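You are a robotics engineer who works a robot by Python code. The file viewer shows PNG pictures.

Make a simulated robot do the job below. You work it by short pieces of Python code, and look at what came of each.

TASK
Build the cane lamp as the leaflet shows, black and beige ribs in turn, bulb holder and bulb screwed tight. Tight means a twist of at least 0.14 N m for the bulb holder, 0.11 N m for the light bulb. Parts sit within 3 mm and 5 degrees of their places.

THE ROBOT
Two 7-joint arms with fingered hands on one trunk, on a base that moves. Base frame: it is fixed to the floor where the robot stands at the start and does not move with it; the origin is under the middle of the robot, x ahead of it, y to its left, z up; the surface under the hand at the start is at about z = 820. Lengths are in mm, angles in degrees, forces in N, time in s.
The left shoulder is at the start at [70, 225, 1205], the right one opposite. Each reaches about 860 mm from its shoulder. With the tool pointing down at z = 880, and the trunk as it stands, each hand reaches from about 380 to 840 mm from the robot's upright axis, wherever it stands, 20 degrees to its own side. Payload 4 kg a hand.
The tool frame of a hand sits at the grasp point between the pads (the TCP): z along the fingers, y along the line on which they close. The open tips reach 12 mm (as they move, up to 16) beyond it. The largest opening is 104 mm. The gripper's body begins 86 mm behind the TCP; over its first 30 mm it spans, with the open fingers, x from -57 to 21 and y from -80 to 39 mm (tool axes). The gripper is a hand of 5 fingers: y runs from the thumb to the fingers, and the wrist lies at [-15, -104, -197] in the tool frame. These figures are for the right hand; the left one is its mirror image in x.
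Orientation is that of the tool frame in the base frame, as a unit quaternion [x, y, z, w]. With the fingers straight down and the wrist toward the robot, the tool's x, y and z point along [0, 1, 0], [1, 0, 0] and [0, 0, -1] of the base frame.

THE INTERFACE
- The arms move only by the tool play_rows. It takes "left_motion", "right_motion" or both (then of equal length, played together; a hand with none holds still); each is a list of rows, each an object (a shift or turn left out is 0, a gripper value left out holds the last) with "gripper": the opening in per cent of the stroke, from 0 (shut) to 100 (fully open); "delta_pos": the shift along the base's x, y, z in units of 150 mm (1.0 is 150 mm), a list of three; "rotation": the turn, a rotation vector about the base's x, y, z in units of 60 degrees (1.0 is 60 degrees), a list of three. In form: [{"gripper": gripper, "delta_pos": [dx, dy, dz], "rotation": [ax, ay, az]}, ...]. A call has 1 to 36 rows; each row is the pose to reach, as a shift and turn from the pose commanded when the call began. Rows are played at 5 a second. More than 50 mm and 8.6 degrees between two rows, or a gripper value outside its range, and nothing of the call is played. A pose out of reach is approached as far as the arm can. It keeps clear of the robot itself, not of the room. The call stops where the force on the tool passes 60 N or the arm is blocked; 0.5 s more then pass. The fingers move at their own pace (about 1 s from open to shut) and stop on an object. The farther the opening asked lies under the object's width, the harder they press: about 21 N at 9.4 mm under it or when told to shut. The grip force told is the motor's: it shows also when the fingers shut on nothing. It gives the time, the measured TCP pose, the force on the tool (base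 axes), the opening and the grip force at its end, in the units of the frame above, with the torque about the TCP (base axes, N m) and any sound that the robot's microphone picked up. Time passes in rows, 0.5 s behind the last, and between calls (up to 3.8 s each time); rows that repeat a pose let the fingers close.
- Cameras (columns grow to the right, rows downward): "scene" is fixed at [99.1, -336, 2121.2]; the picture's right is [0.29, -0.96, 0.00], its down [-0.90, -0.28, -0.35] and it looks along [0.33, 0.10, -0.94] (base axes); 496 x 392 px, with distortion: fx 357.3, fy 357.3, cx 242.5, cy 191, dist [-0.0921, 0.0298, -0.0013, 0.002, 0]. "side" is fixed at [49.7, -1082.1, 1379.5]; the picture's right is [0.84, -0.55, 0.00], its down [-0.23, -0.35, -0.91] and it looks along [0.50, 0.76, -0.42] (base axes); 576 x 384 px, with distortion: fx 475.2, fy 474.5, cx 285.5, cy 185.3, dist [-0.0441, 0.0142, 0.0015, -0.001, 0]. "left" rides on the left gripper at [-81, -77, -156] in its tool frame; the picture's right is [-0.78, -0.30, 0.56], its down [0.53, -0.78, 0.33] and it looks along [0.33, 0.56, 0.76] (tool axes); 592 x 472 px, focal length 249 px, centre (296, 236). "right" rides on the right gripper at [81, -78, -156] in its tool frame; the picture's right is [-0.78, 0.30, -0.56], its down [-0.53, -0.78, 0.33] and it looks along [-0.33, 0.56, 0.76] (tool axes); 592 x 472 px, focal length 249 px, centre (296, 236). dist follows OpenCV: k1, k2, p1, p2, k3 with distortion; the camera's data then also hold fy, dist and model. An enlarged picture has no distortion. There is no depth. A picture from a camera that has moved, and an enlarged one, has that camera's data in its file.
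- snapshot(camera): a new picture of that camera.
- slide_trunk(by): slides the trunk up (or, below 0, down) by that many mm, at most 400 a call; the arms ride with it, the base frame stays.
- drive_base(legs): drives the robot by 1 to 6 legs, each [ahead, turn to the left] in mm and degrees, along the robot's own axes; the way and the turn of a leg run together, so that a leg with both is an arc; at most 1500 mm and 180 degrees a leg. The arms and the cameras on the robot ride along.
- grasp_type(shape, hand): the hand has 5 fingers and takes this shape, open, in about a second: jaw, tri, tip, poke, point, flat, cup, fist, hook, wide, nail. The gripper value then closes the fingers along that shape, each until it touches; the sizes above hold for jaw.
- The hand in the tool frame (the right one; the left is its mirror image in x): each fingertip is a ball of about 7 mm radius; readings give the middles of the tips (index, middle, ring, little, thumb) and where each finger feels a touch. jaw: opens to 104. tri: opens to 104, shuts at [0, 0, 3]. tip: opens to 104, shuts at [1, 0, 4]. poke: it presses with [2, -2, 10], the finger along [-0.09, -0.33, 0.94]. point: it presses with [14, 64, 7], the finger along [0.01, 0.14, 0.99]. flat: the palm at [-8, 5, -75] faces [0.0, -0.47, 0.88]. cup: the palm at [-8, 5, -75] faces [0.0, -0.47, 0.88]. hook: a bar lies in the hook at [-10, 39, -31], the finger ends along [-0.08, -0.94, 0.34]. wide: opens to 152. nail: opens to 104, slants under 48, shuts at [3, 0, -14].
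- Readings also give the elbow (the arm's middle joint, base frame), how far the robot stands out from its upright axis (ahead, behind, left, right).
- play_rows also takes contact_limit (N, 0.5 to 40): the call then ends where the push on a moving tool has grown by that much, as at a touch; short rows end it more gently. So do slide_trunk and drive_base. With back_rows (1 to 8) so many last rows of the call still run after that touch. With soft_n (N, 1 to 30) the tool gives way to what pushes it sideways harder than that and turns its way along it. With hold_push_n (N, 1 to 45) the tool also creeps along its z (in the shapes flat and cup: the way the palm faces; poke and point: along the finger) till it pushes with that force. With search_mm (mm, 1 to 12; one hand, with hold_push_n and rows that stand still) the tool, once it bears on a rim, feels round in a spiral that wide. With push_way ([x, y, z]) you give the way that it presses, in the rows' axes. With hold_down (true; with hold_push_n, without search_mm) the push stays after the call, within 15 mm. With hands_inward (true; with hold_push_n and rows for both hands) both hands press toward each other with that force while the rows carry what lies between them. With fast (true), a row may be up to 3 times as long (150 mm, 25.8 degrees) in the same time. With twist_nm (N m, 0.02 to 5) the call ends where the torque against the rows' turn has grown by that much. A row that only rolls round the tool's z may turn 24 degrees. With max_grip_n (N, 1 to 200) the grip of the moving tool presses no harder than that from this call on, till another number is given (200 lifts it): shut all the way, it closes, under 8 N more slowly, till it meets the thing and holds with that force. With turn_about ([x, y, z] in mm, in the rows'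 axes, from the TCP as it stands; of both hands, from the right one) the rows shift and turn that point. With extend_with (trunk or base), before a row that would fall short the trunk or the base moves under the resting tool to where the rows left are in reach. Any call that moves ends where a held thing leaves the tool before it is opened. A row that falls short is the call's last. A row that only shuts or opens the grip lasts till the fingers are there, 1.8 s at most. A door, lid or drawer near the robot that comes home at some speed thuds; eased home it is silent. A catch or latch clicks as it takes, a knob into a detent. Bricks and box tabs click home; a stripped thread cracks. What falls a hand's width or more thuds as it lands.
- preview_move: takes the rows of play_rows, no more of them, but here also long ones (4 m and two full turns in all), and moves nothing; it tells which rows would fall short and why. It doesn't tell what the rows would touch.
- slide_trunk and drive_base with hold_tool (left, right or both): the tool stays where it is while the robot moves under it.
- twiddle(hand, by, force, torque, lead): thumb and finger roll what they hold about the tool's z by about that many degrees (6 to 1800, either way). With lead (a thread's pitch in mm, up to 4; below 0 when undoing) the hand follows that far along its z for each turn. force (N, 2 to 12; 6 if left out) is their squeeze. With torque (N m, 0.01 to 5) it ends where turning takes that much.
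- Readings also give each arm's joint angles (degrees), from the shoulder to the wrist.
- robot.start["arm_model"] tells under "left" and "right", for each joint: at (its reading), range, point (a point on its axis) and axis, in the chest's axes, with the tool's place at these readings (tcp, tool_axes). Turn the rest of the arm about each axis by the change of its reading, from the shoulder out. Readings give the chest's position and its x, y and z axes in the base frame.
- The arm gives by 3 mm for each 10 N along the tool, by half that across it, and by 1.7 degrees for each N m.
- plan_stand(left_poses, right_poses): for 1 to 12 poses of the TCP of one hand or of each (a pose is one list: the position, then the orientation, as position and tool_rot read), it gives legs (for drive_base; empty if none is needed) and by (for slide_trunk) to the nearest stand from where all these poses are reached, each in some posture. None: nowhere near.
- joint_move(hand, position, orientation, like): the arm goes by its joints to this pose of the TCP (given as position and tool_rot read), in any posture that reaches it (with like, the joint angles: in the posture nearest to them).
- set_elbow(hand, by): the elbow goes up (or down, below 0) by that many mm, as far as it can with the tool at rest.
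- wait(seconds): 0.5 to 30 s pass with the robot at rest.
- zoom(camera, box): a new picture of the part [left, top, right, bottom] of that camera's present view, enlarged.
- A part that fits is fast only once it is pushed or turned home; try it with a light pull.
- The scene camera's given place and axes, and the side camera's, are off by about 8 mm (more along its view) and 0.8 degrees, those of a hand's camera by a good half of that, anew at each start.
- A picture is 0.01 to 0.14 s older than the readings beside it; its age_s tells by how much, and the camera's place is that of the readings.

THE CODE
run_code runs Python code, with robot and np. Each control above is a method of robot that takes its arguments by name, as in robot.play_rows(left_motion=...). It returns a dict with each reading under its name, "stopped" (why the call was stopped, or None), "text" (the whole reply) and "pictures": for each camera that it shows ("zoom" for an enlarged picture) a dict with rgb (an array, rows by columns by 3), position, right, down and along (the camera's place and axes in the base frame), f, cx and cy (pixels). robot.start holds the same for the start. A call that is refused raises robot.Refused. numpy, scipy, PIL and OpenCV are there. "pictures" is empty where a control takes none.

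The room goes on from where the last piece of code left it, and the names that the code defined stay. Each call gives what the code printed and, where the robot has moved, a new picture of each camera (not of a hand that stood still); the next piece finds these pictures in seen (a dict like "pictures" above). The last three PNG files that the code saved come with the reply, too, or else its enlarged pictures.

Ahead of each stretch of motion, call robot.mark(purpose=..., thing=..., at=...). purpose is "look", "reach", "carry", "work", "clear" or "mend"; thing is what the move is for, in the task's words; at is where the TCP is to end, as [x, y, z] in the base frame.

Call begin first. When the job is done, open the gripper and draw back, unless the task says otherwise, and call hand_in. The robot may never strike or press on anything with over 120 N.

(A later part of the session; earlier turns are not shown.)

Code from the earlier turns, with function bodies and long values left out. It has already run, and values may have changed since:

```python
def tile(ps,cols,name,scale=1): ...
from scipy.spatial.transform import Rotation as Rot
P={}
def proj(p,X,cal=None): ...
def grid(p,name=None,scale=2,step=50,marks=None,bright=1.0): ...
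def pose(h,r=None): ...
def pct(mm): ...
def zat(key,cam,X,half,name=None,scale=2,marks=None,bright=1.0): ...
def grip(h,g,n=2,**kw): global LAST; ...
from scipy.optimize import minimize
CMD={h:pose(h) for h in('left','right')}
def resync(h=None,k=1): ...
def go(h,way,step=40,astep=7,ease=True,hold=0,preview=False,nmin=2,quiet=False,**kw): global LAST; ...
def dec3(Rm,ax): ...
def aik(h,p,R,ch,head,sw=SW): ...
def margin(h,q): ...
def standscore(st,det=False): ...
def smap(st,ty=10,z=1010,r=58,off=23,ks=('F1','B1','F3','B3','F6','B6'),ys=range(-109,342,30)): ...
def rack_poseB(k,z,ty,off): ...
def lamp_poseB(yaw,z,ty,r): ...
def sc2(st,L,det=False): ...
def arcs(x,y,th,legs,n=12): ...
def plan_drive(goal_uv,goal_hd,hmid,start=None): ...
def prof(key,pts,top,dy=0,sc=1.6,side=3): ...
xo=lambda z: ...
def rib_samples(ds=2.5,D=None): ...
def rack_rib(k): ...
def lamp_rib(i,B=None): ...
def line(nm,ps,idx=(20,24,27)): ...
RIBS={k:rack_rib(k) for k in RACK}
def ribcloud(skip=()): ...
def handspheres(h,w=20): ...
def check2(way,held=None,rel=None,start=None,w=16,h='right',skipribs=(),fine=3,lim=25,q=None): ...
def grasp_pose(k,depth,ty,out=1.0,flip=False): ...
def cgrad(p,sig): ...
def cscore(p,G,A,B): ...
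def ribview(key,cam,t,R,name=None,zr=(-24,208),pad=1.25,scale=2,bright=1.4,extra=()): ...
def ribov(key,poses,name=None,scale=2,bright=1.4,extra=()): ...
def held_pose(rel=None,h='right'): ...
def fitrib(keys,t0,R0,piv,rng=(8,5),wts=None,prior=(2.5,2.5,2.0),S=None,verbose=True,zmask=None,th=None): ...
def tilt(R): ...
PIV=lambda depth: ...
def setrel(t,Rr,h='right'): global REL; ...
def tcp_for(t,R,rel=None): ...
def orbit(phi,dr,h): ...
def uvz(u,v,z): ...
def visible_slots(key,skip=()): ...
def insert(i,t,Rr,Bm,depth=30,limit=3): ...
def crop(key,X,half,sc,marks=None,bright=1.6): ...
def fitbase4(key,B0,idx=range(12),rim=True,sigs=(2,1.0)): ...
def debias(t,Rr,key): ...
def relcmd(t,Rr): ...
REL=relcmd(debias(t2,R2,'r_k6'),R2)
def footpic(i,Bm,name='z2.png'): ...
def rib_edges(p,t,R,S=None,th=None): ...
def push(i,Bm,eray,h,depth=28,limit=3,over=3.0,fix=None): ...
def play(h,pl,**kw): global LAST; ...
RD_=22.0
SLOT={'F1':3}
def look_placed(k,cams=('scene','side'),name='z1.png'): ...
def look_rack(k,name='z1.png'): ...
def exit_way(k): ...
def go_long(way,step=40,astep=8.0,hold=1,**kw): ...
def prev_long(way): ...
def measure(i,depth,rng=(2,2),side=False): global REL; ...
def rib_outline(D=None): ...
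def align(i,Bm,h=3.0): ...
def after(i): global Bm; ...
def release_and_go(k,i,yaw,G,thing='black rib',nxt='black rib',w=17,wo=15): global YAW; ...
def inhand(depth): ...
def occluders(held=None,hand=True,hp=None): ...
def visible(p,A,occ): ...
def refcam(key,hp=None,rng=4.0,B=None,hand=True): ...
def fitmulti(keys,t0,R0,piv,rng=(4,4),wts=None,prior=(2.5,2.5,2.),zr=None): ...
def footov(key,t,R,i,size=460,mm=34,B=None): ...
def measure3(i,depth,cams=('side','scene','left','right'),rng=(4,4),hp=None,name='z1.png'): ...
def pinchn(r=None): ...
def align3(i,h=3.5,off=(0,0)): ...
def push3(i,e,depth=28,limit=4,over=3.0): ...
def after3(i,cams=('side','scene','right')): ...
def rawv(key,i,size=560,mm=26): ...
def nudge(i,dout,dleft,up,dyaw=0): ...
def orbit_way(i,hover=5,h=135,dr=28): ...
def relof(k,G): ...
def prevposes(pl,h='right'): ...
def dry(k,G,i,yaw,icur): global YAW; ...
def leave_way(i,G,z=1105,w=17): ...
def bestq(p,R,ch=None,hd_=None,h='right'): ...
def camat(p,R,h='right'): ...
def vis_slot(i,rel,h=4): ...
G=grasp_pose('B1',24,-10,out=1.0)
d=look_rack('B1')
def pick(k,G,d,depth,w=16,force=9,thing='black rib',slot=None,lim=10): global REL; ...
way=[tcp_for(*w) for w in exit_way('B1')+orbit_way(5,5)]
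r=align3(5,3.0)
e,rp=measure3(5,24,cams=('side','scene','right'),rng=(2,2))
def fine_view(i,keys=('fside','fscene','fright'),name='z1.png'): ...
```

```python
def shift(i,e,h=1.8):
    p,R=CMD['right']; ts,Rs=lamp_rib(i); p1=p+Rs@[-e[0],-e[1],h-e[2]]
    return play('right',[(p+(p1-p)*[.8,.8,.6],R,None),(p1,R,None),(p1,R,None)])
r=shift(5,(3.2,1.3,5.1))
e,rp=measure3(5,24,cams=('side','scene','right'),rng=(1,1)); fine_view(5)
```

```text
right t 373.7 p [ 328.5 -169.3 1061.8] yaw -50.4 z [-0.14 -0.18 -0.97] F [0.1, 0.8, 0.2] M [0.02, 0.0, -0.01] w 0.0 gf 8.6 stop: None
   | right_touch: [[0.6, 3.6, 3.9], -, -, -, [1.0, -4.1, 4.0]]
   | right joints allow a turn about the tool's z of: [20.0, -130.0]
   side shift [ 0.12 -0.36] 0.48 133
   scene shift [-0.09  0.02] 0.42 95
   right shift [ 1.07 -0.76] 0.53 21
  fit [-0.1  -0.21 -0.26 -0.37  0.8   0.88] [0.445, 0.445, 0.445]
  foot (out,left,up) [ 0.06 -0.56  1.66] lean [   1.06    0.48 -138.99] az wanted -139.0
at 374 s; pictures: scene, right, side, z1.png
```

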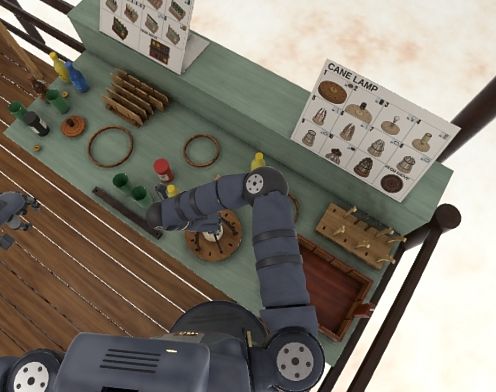

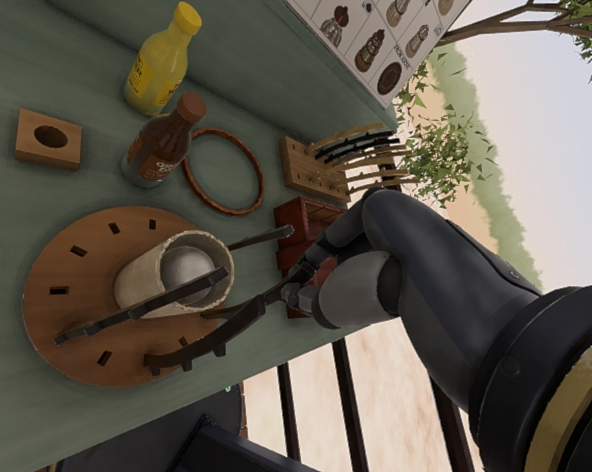

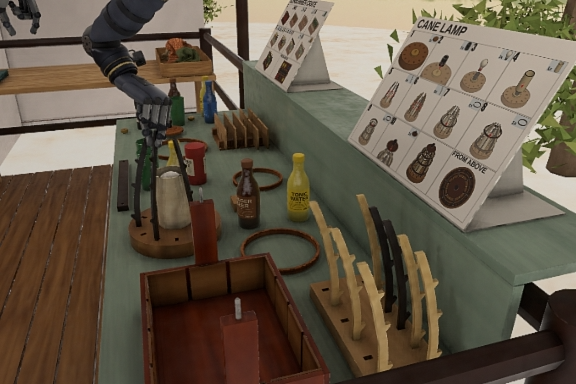

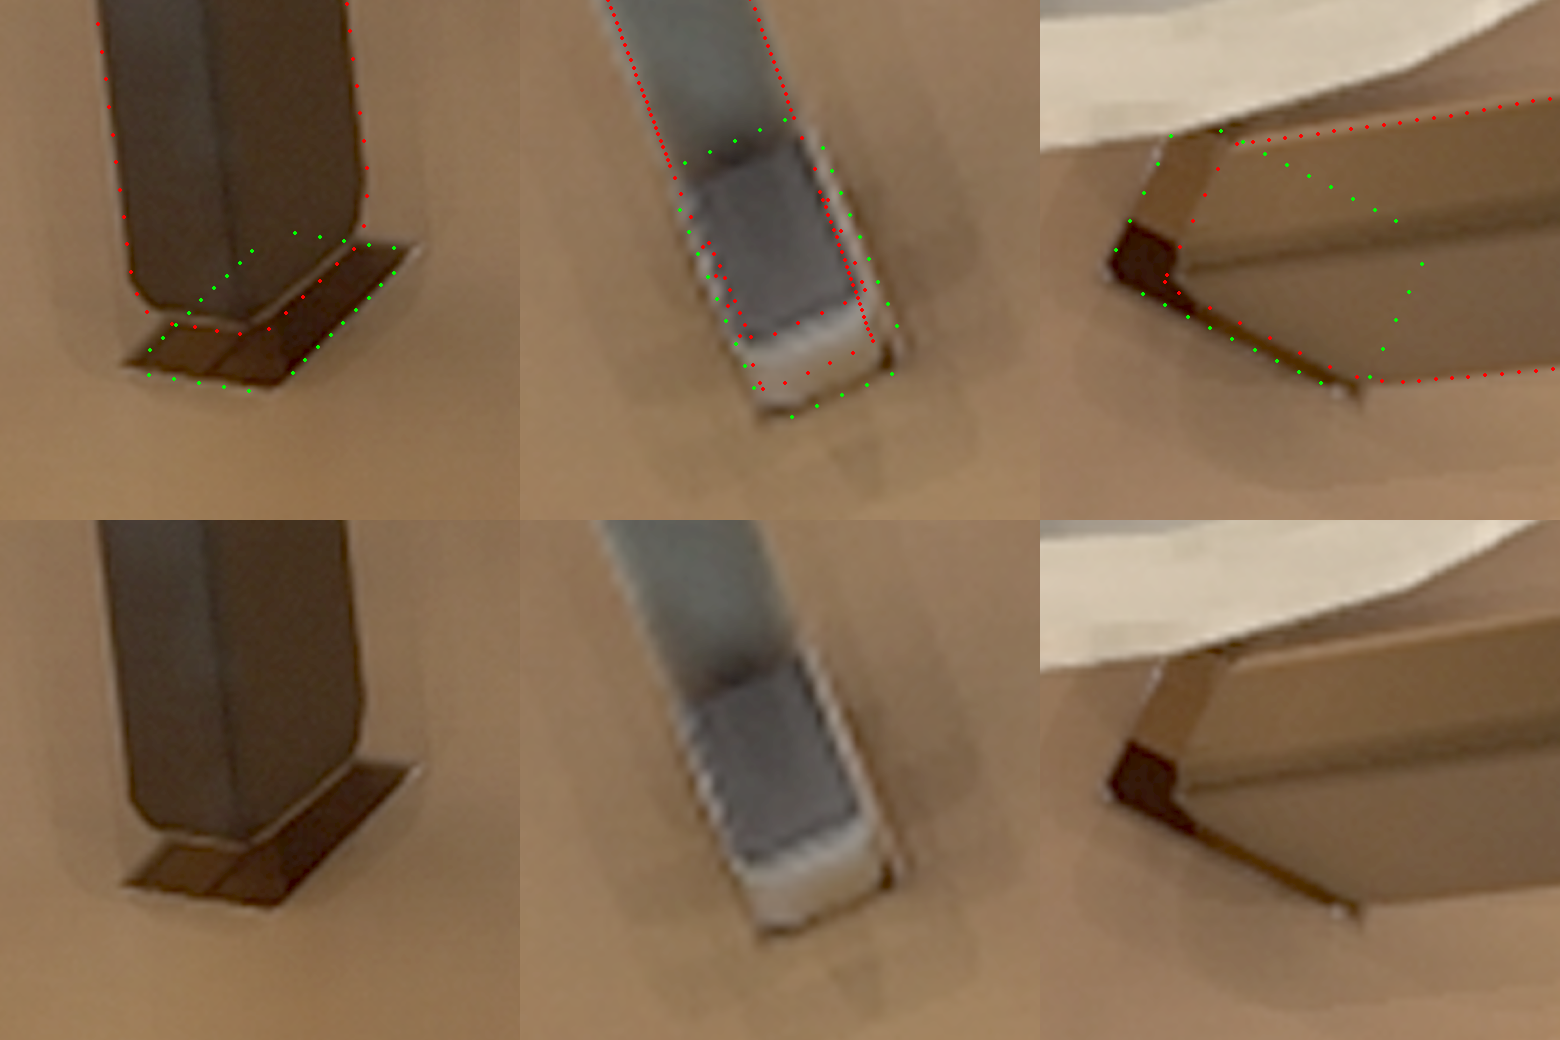

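```python
robot.mark(purpose='work',thing='black rib',at=tcp_for(*lamp_rib(5))[0].tolist())
def push3(i,e,depth=28,limit=4,over=3.0):
    p,R=CMD['right']; ts,Rs=lamp_rib(i); h=e[2]; dz=np.array([0,0,-1.]); p1=p-(e[0]*Rs[:,0]+e[1]*Rs[:,1]); n=int(np.ceil((h+over)/1.6))
    pl=[(p1,R,None)]*(2 if np.linalg.norm(e[:2])>.45 else 1)+[(p1+dz*(h+over)*(k+1)/n,R,None) for k in range(n)]
    n=int(np.ceil((depth-over)/3)); pl+=[(p1+dz*(h+over+(depth-over)*(k+1)/n),R,None) for k in range(n)]
    r=play('right',pl,contact_limit=limit); dd=p[2]-CMD['right'][0][2]-h; print('  foot is about %.1f mm into the slot'%dd); return r,dd
r,dd=push3(5,(0.1,-.65,1.9)); after3(5)
```

```text
right t 375.8 p [ 328.3 -172.1 1059.9] yaw -50.4 z [-0.14 -0.18 -0.97] F [0.2, 0.8, 1.0] M [0.0, -0.03, 0.01] w 0.4 gf 9.5 stop: stopped in row 8 (right hand): the force on the tool changed by as much as was asked; the commanded pose now lies on the row's line, as far along as the tool got
   | right_touch: [[1.2, 2.3, 3.4], -, -, -, [-0.5, -4.3, 3.3]]
   | right joints allow a turn about the tool's z of: [20.0, -130.0]
   | stopped in row 8 (right hand): the force on the tool changed by as much as was asked; the commanded pose now lies on the row's line, as far along as the tool got
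  foot is about 0.5 mm into the slot
at 376 s; pictures: scene, right, side, z1.png
```

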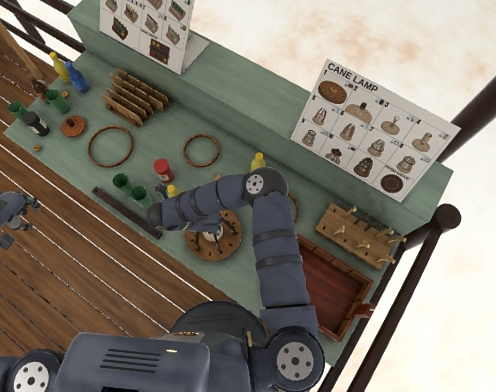

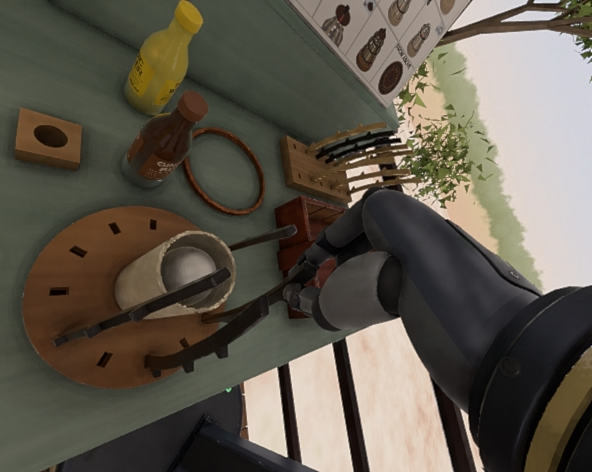

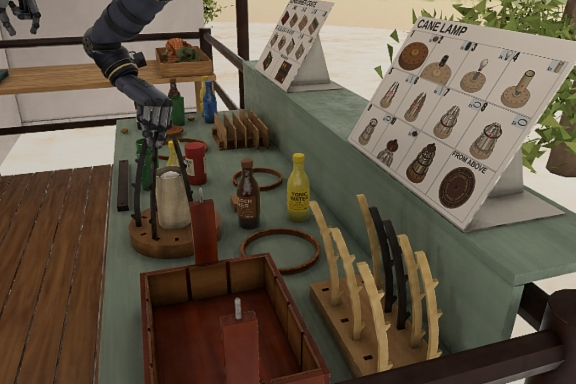

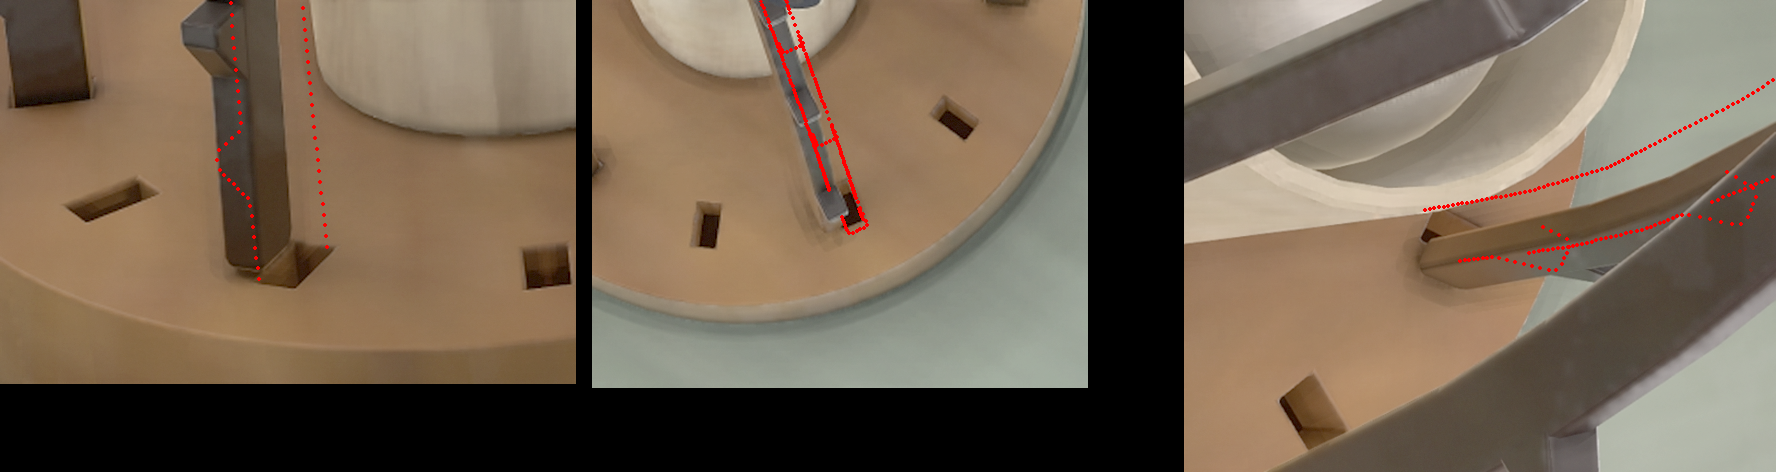

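```python
pinchn()
e,rp=measure3(5,24,cams=('side','scene','right'),rng=(3,2))
```

```text
tips [0.6 7.3 3.8] [-0.1 -9.9  3.7] normal [0.04 1.   0.01]
   side shift [ 0.11 -0.36] 0.49 128
   scene shift [-0.11  0.03] 0.4 104
   right shift [ 3.71 -0.21] 0.37 30
  fit [-2.37  0.58  3.11 -0.01 -0.86  0.7 ] [0.381, 0.381, 0.375]
  foot (out,left,up) [ 0.12 -6.04  0.13] lean [   0.44   -1.93 -135.89] az wanted -139.0
at 376 s; pictures: z1.png
```

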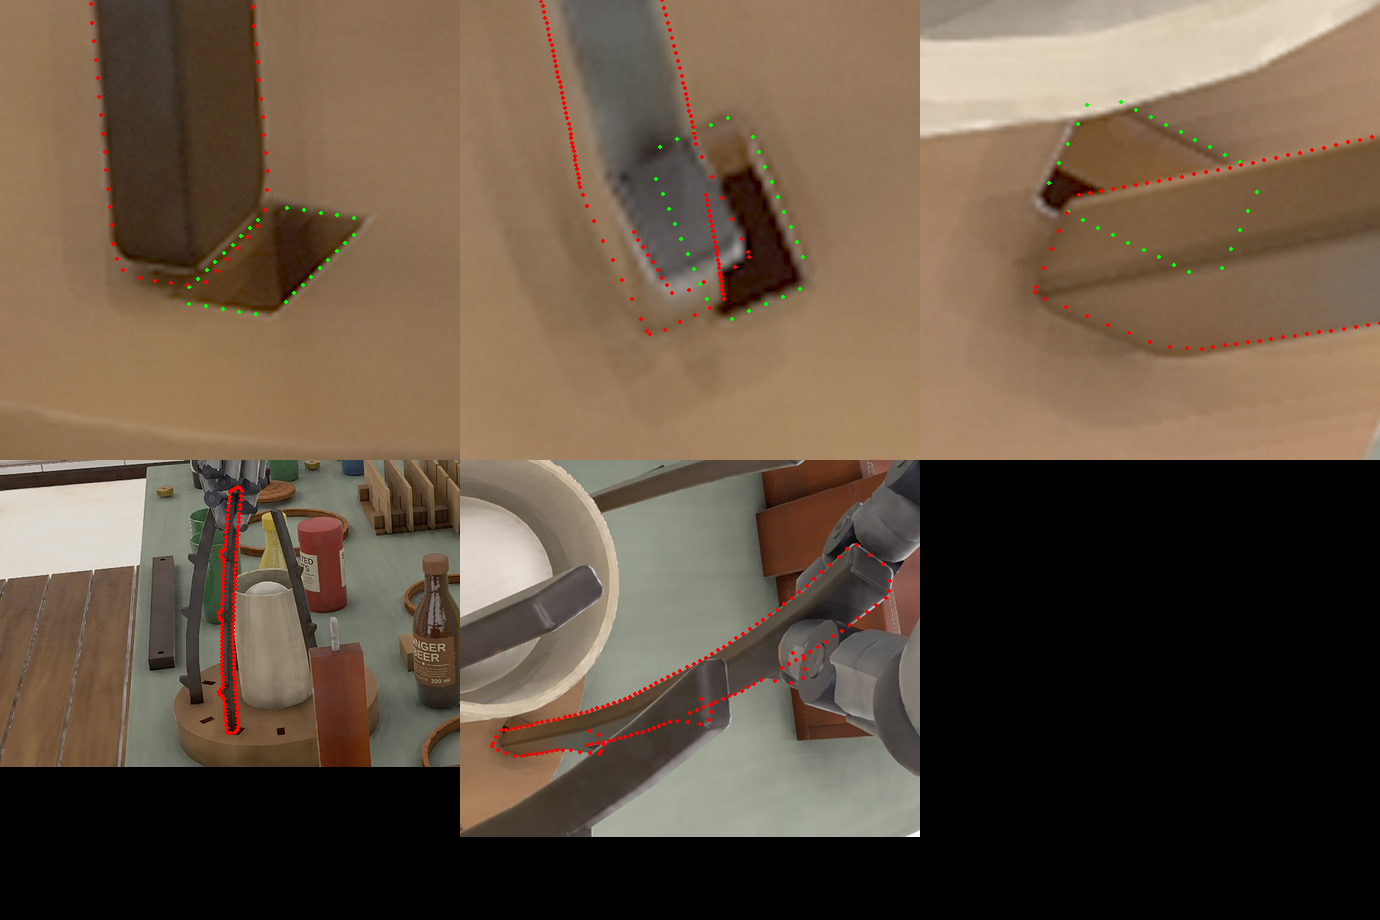

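```python
robot.mark(purpose='mend',thing='black rib',at=tcp_for(*lamp_rib(5))[0].tolist())
p,R=CMD['right']; ts,Rs=lamp_rib(5); p1=p+Rs@[-.1,6.0,1.5]
r=play('right',[(p+[0,0,1.8],R,None),((p+p1)/2+[0,0,1.2],R,None),(p1,R,None),(p1,R,None)]); pinchn()
e,rp=measure3(5,24,cams=('side','scene','right'),rng=(3,2)); fine_view(5)
```

```text
right t 376.6 p [ 332.1 -174.7 1060.4] yaw -50.4 z [-0.14 -0.18 -0.97] F [0.0, -0.1, -0.5] M [0.0, 0.05, -0.02] w 0.4 gf 8.5 stop: None
   | right_touch: [[1.0, 2.7, 4.0], -, -, -, [-0.8, -4.5, 3.2]]
   | right joints allow a turn about the tool's z of: [20.0, -120.0]
  tips [0.6 7.3 3.8] [-0.1 -9.9  3.7] normal [0.04 1.   0.01]
   side shift [ 0.11 -0.36] 0.48 134
   scene shift [-0.09  0.03] 0.42 95
   right shift [3.51 0.75] 0.49 20
  fit [ 0.43 -0.49 -1.14 -0.41  0.82  0.03] [0.402, 0.388, 0.384]
  foot (out,left,up) [0.23 0.13 0.94] lean [   0.96   -1.48 -137.02] az wanted -139.0
at 377 s; pictures: scene, right, side, z1.png
```

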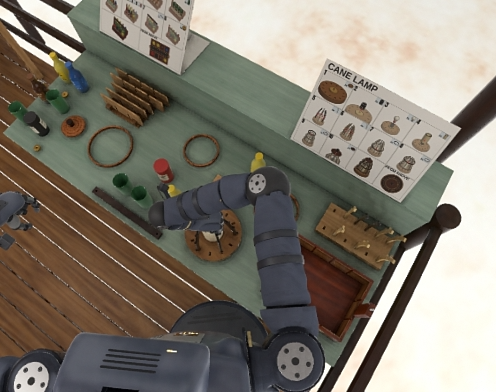

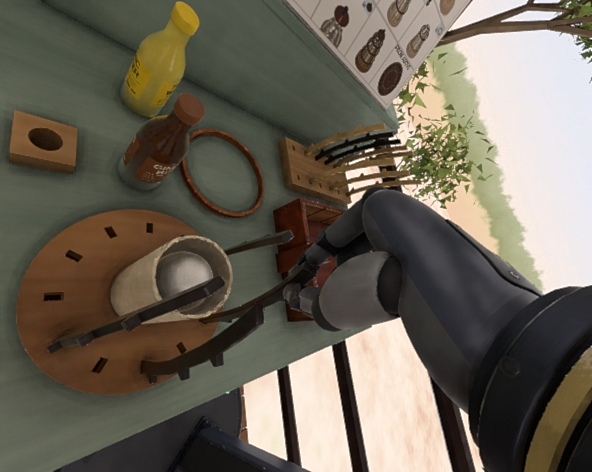

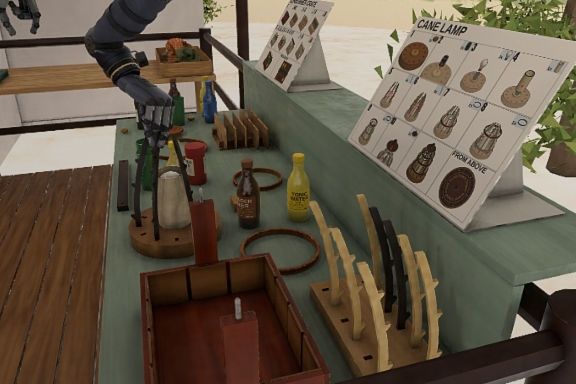

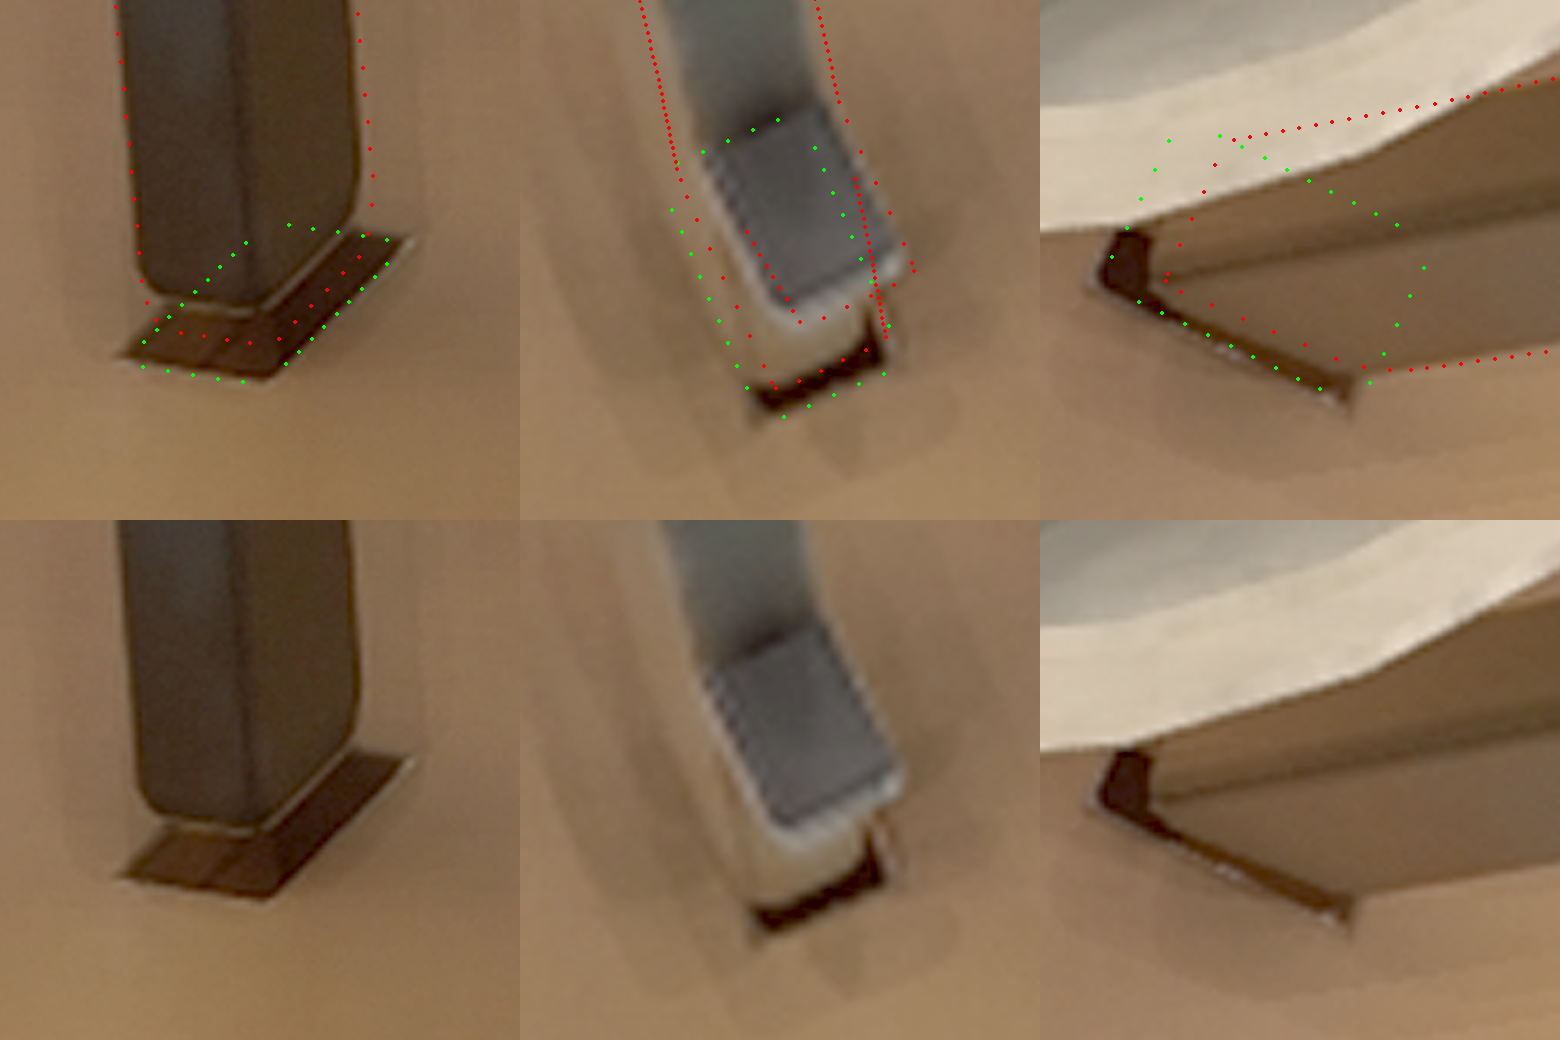

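```python
def dip(i,e,dn=2.5):
    p,R=CMD['right']; ts,Rs=lamp_rib(i); p1=p-(e[0]*Rs[:,0]+e[1]*Rs[:,1]); n=int(np.ceil((e[2]+dn)/1.5))
    pl=([(p1,R,None)] if np.linalg.norm(e[:2])>.35 else [])+[(p1-np.array([0,0,(e[2]+dn)*(k+1)/n]),R,None) for k in range(n)]
    return play('right',pl+[pl[-1]]*1,contact_limit=4)
r=dip(5,(-.2,-.25,1.7))
e,rp=measure3(5,24,cams=('side','scene','right'),rng=(2,2)); fine_view(5)
```

```text
right t 377.6 p [ 331.5 -175.9 1056.6] yaw -50.4 z [-0.14 -0.18 -0.97] F [0.5, 0.1, 0.5] M [0.0, 0.01, 0.01] w 0.0 gf 9.0 stop: None
   | right_touch: [[0.5, 3.5, 4.2], -, -, -, [-0.3, -3.6, 4.1]]
   | right joints allow a turn about the tool's z of: [20.0, -120.0]
   side shift [ 0.12 -0.35] 0.48 129
   scene shift [ 0.04 -0.09] 0.41 101
   right shift [ 1.49 -0.71] 0.44 28
  fit [-0.04  0.04 -0.77 -0.84  0.75 -0.22] [0.451, 0.449, 0.449]
  foot (out,left,up) [ 0.48  0.72 -3.12] lean [   0.94   -1.51 -137.78] az wanted -139.0
at 378 s; pictures: scene, right, side, z1.png
```

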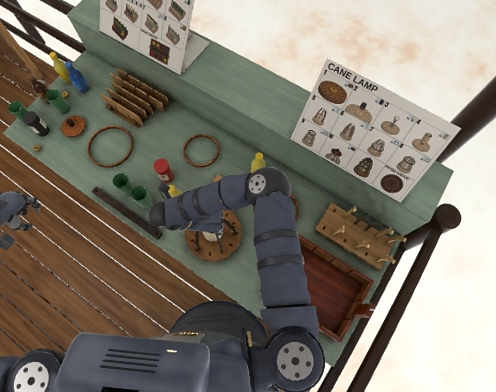

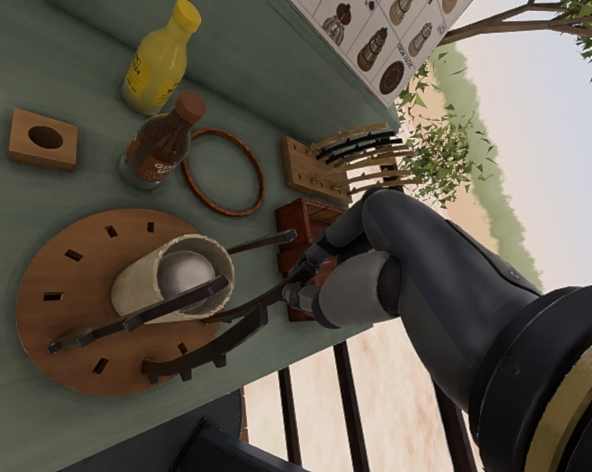

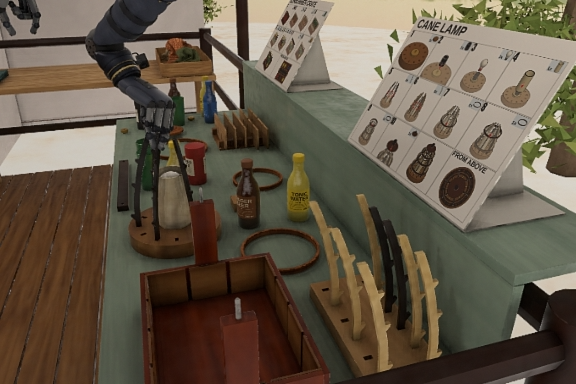

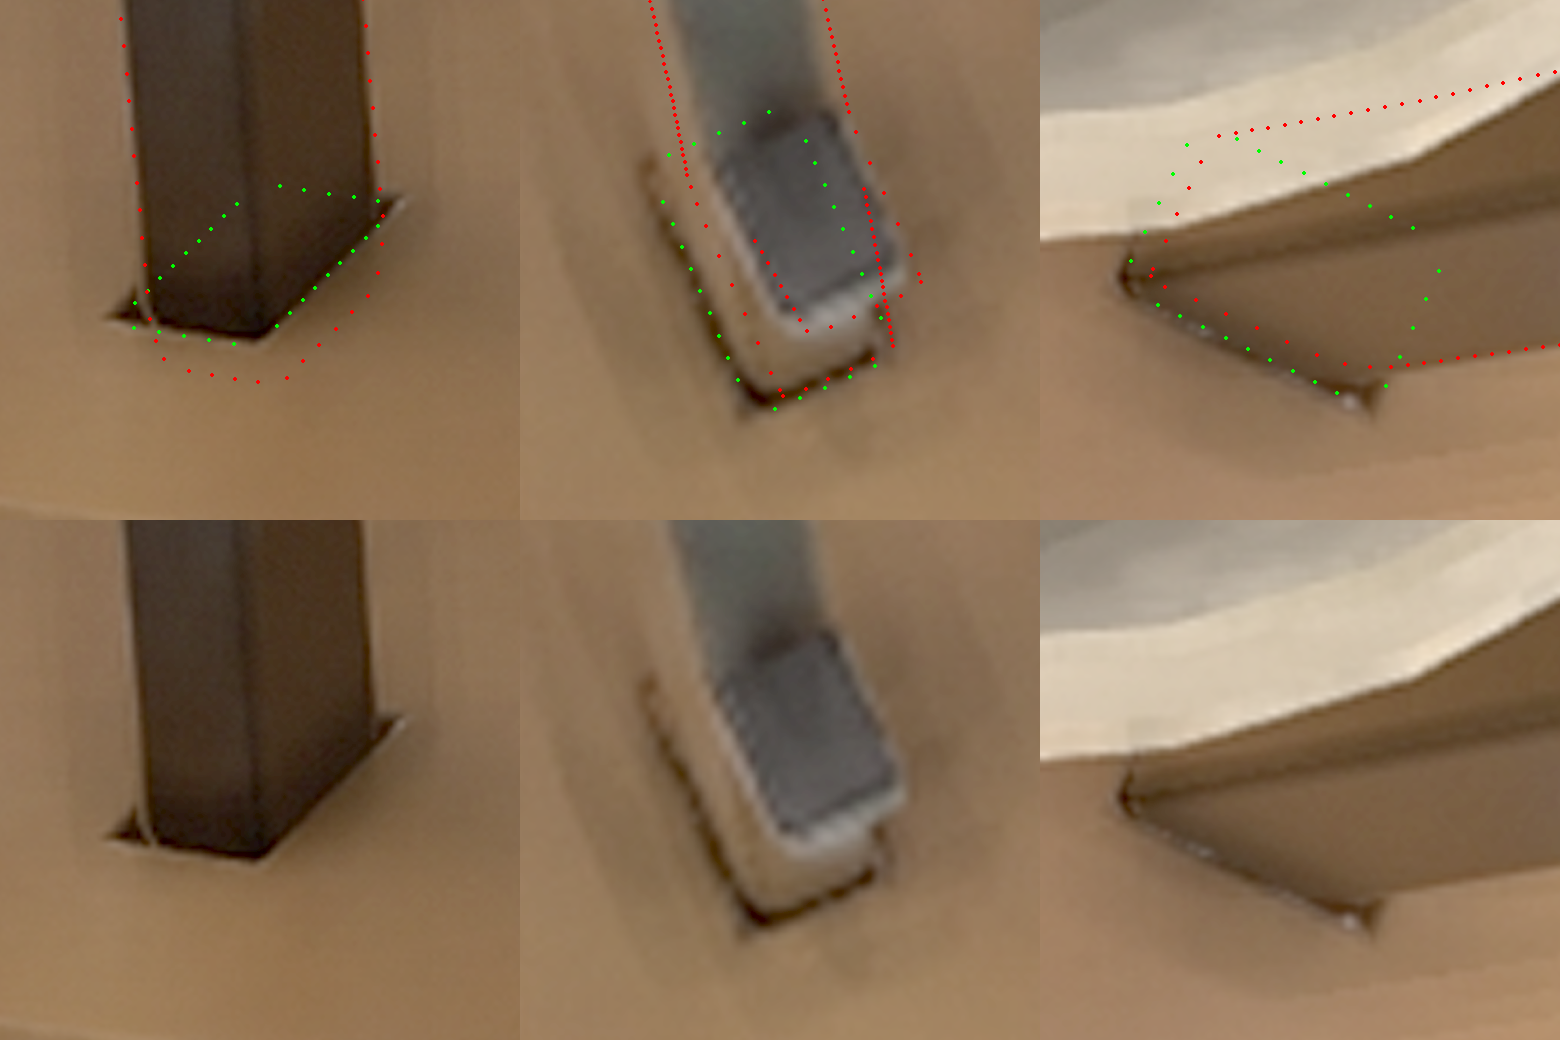

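```python
def home(i,h,depth=26.5,limit=4):
    p,R=CMD['right']; pm,Rm=pose('right'); t,Rr=held_pose(); foot=t-RD_*Rr[:,2]+p-pm
    ax=np.cross(Rr[:,2],[0,0,1.]); d0=-h; n=int(np.ceil((depth-d0)/3)); pl=[]
    for k in range(n):
        dd=(depth-d0)*(k+1)/n; D=Rot.from_rotvec(ax*min(1,dd/10)).as_matrix(); pl.append((foot+D@(p-foot)-[0,0,dd],D@R,None))
    robot.mark(purpose='work',thing=THING,at=(pl[-1][0]+[0,0,depth-RD_]).tolist())
    r=play('right',pl,contact_limit=limit); dd=d0+(foot+D@(p-foot))[2]-CMD['right'][0][2]; print('  foot is about %.1f mm into the slot'%dd); return r,dd
THING='black rib'
r,dd=home(5,-2.6); after3(5)
```

```text
right t 379.7 p [ 325.9 -173.6 1040.6] yaw -50.5 z [-0.11 -0.19 -0.98] F [0.1, 0.1, -0.2] M [0.02, 0.0, 0.01] w 0.0 gf 9.2 stop: stopped in row 8 (right hand): the force on the tool changed by as much as was asked; the commanded pose now lies on the row's line, as far along as the tool got
   | right_touch: [[1.4, 4.1, 3.7], -, -, -, [1.1, -3.7, 4.8]]
   | right joints allow a turn about the tool's z of: [30.0, -130.0]
   | stopped in row 8 (right hand): the force on the tool changed by as much as was asked; the commanded pose now lies on the row's line, as far along as the tool got
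  foot is about 19.4 mm into the slot
at 380 s; pictures: scene, right, side, z1.png
```

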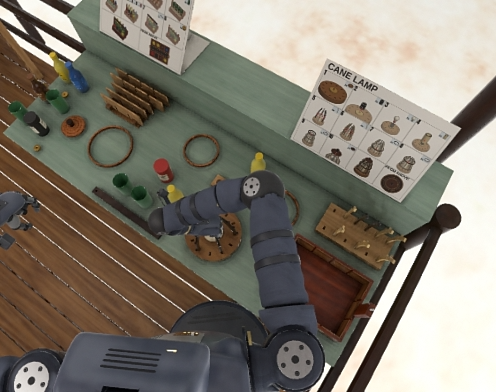

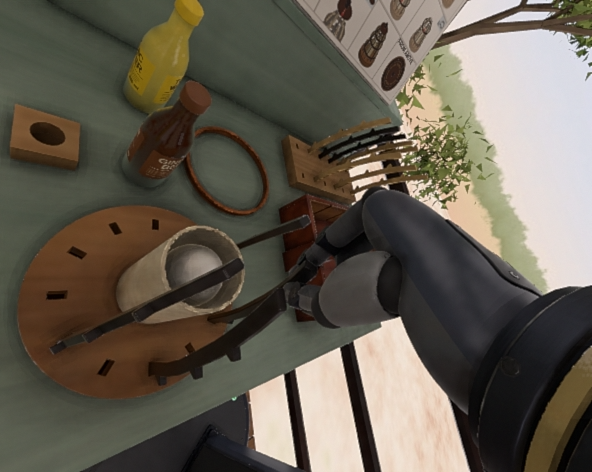

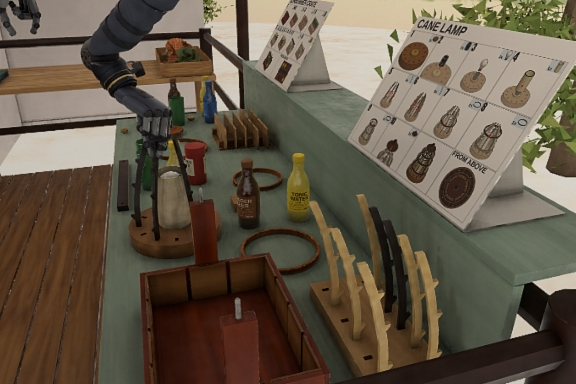

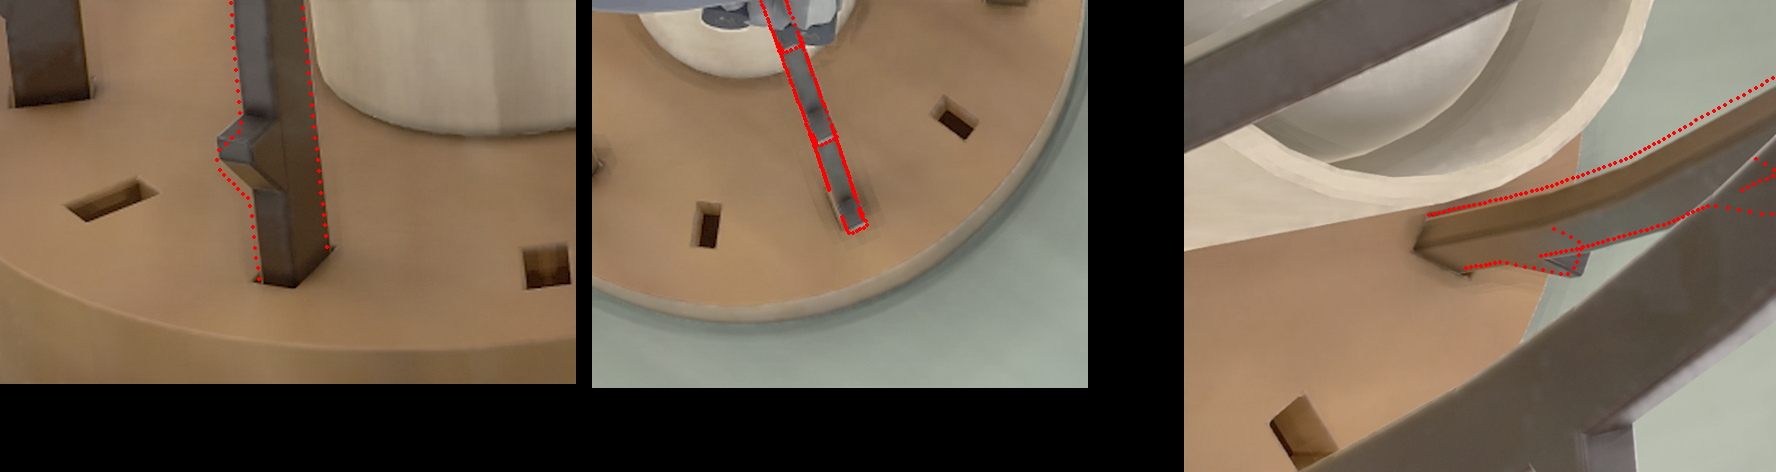

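```python
def seat(i,cams=('side','scene','right'),name='z1.png',hand=True,skip=None):
    ts,Rs=lamp_rib(i); keys=[]; S=rib_samples(.7); m=(S[0][:,2]>1); S=tuple(a[m] for a in S)
    sv=dict(SLOT)
    if skip: SLOT.pop(skip)
    occ=occluders(hand=hand); SLOT.update(sv); E=[]
    for c in cams:
        k='t'+c; zat(k,c,ts+[0,0,22],{'side':30,'scene':24,'left':40,'right':70}[c]); x,s,n=refcam(k,(ts,Rs),hand=hand,rng=1.5 if c in('side','scene') else 3); keys.append(k)
        A,B=rib_edges(P[k],ts,Rs,S); mm=visible(P[k],A,occ); A,B=(A[mm]-ts)@Rs,(B[mm]-ts)@Rs; E.append((A,B,cgrad(P[k],1.3)))
    def ps(x): R=Rs@Rot.from_rotvec(np.radians([x[3],x[4],0])).as_matrix(); return ts+Rs@x[:3],R
    def f(x):
        t,R=ps(x); return -sum(cscore(P[k],G,A@R.T+t,B@R.T+t).mean() for k,(A,B,G) in zip(keys,E) if len(A)>8)*(1-.02*(x[0]**2+x[1]**2))
    x=min((minimize(f,x0,method='Nelder-Mead',options=dict(initial_simplex=x0+np.r_[np.zeros((1,5)),np.diag([.4,.4,.8,.5,.5])],xatol=.01,fatol=1e-5)) for x0 in np.array([[0,0,z,0,0.] for z in(0,1.5,3)])),key=lambda r:r.fun).x
    t,R=ps(x); print('  slot',i,'off (out,left,up)',x[:3].round(2),'lean',tilt(R))
    tile([grid(P[k],None,1.1,bright=1.8,marks=[proj(P[k],(A@R.T+t)[::2])]) for k,(A,B,G) in zip(keys,E)],3,name); return x
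x=seat(5); x=seat(7,cams=('side',),skip='F5',name='z2.png');  x=seat(5,cams=('side',),name='z3.png')
```

```text
slot 5 off (out,left,up) [-0.07  0.32  1.91] lean [  -0.14   -0.12 -139.  ]
  slot 7 off (out,left,up) [-0.34  0.09  2.97] lean [ -0.37  -5.61 160.98]
  slot 5 off (out,left,up) [-0.17  0.31  1.61] lean [   0.59    0.35 -139.  ]
at 380 s; pictures: z1.png, z2.png, z3.png
```

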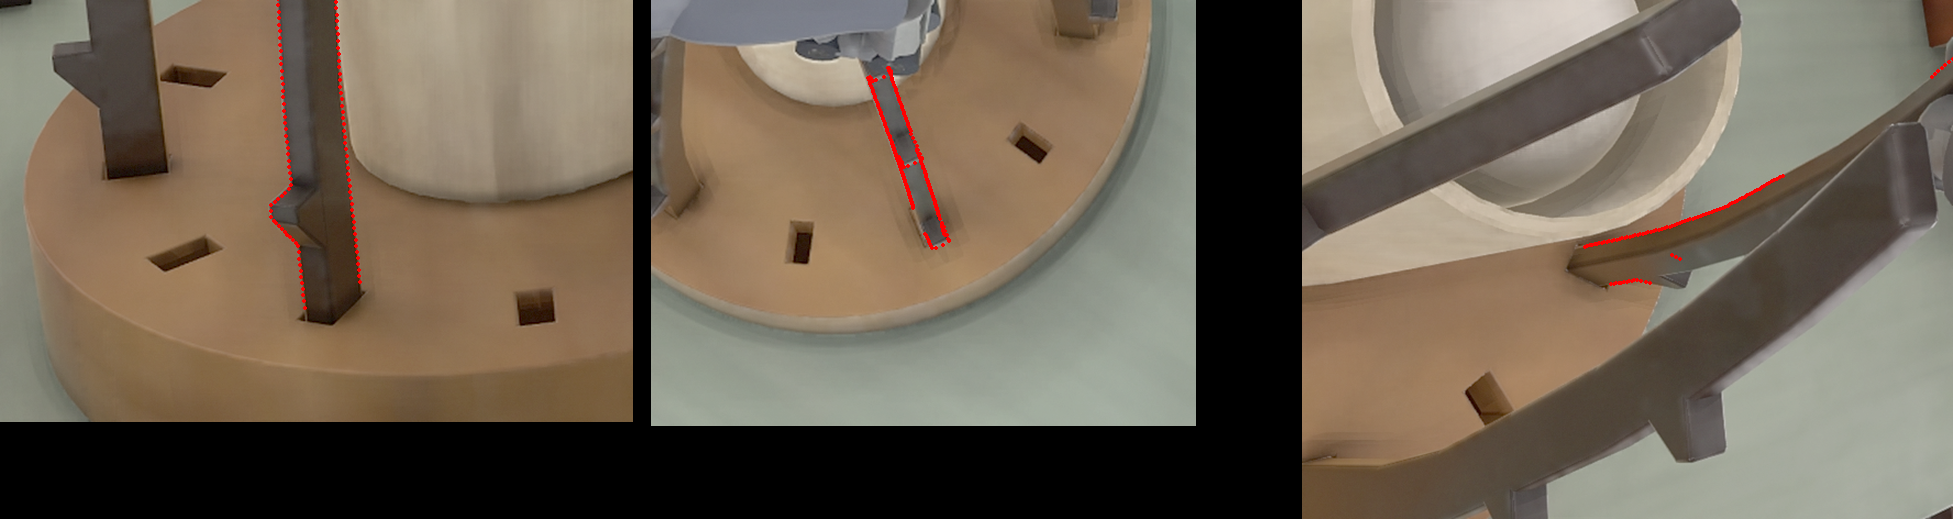

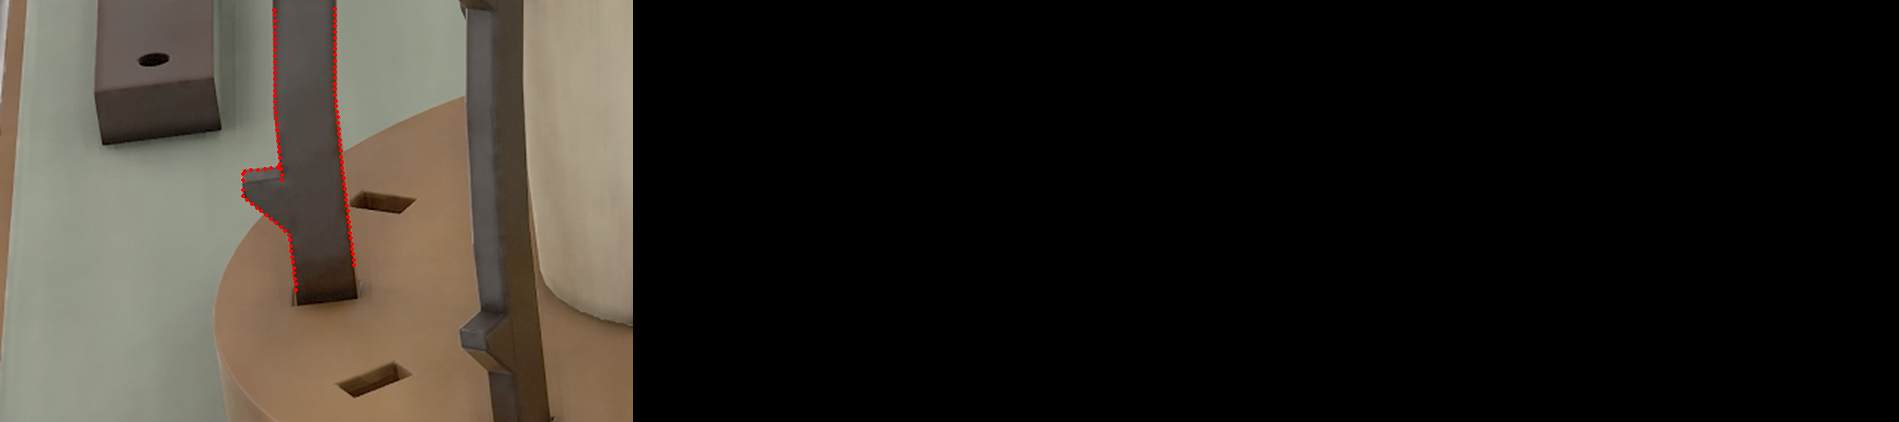

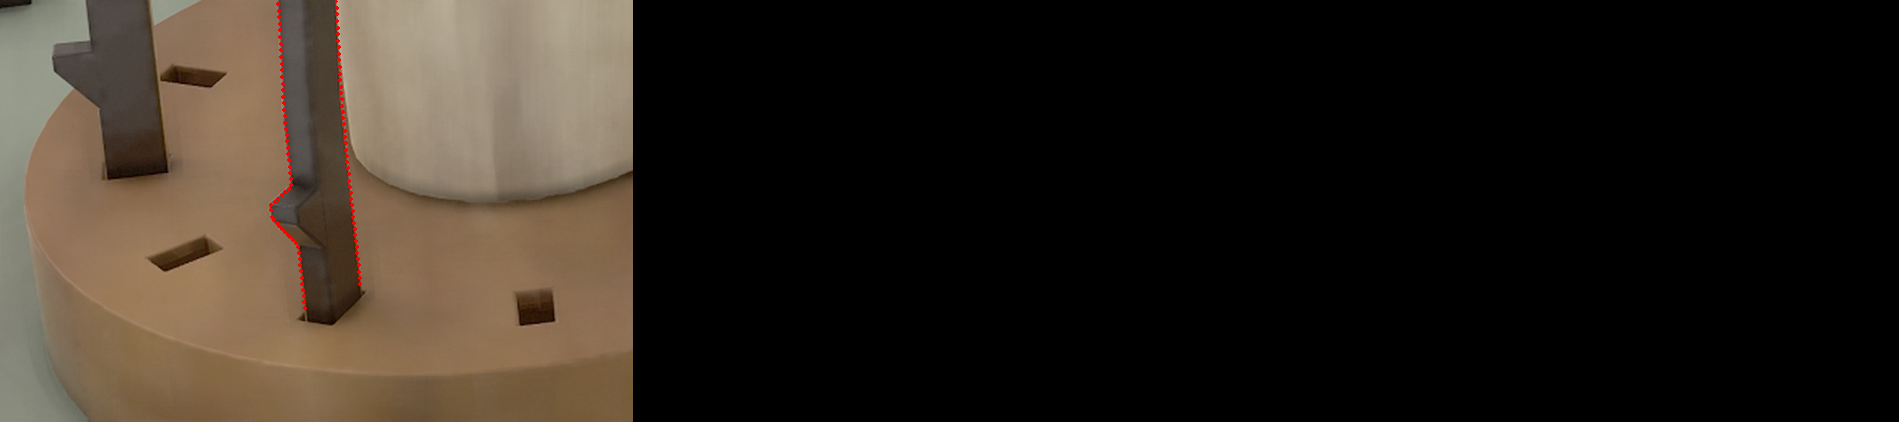

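```python
p,R=CMD['right']
r=play('right',[(p-[0,0,1.5*(k+1)],R,None) for k in range(6)],contact_limit=9)
print(p-CMD['right'][0]); x=seat(5)
```

```text
right t 381.4 p [ 325.5 -175.3 1030.6] yaw -50.5 z [-0.11 -0.19 -0.98] F [0.4, 0.2, -0.6] M [0.0, -0.02, -0.01] w 0.0 gf 9.5 stop: None
   | right_touch: [[0.7, 4.3, 4.1], -, -, -, [1.6, -2.9, 2.5]]
   | right joints allow a turn about the tool's z of: [30.0, -130.0]
[0.14 0.43 9.3 ]
  slot 5 off (out,left,up) [-0.07  0.29  1.56] lean [  -0.52   -0.41 -139.  ]
at 381 s; pictures: scene, right, side, z1.png
```

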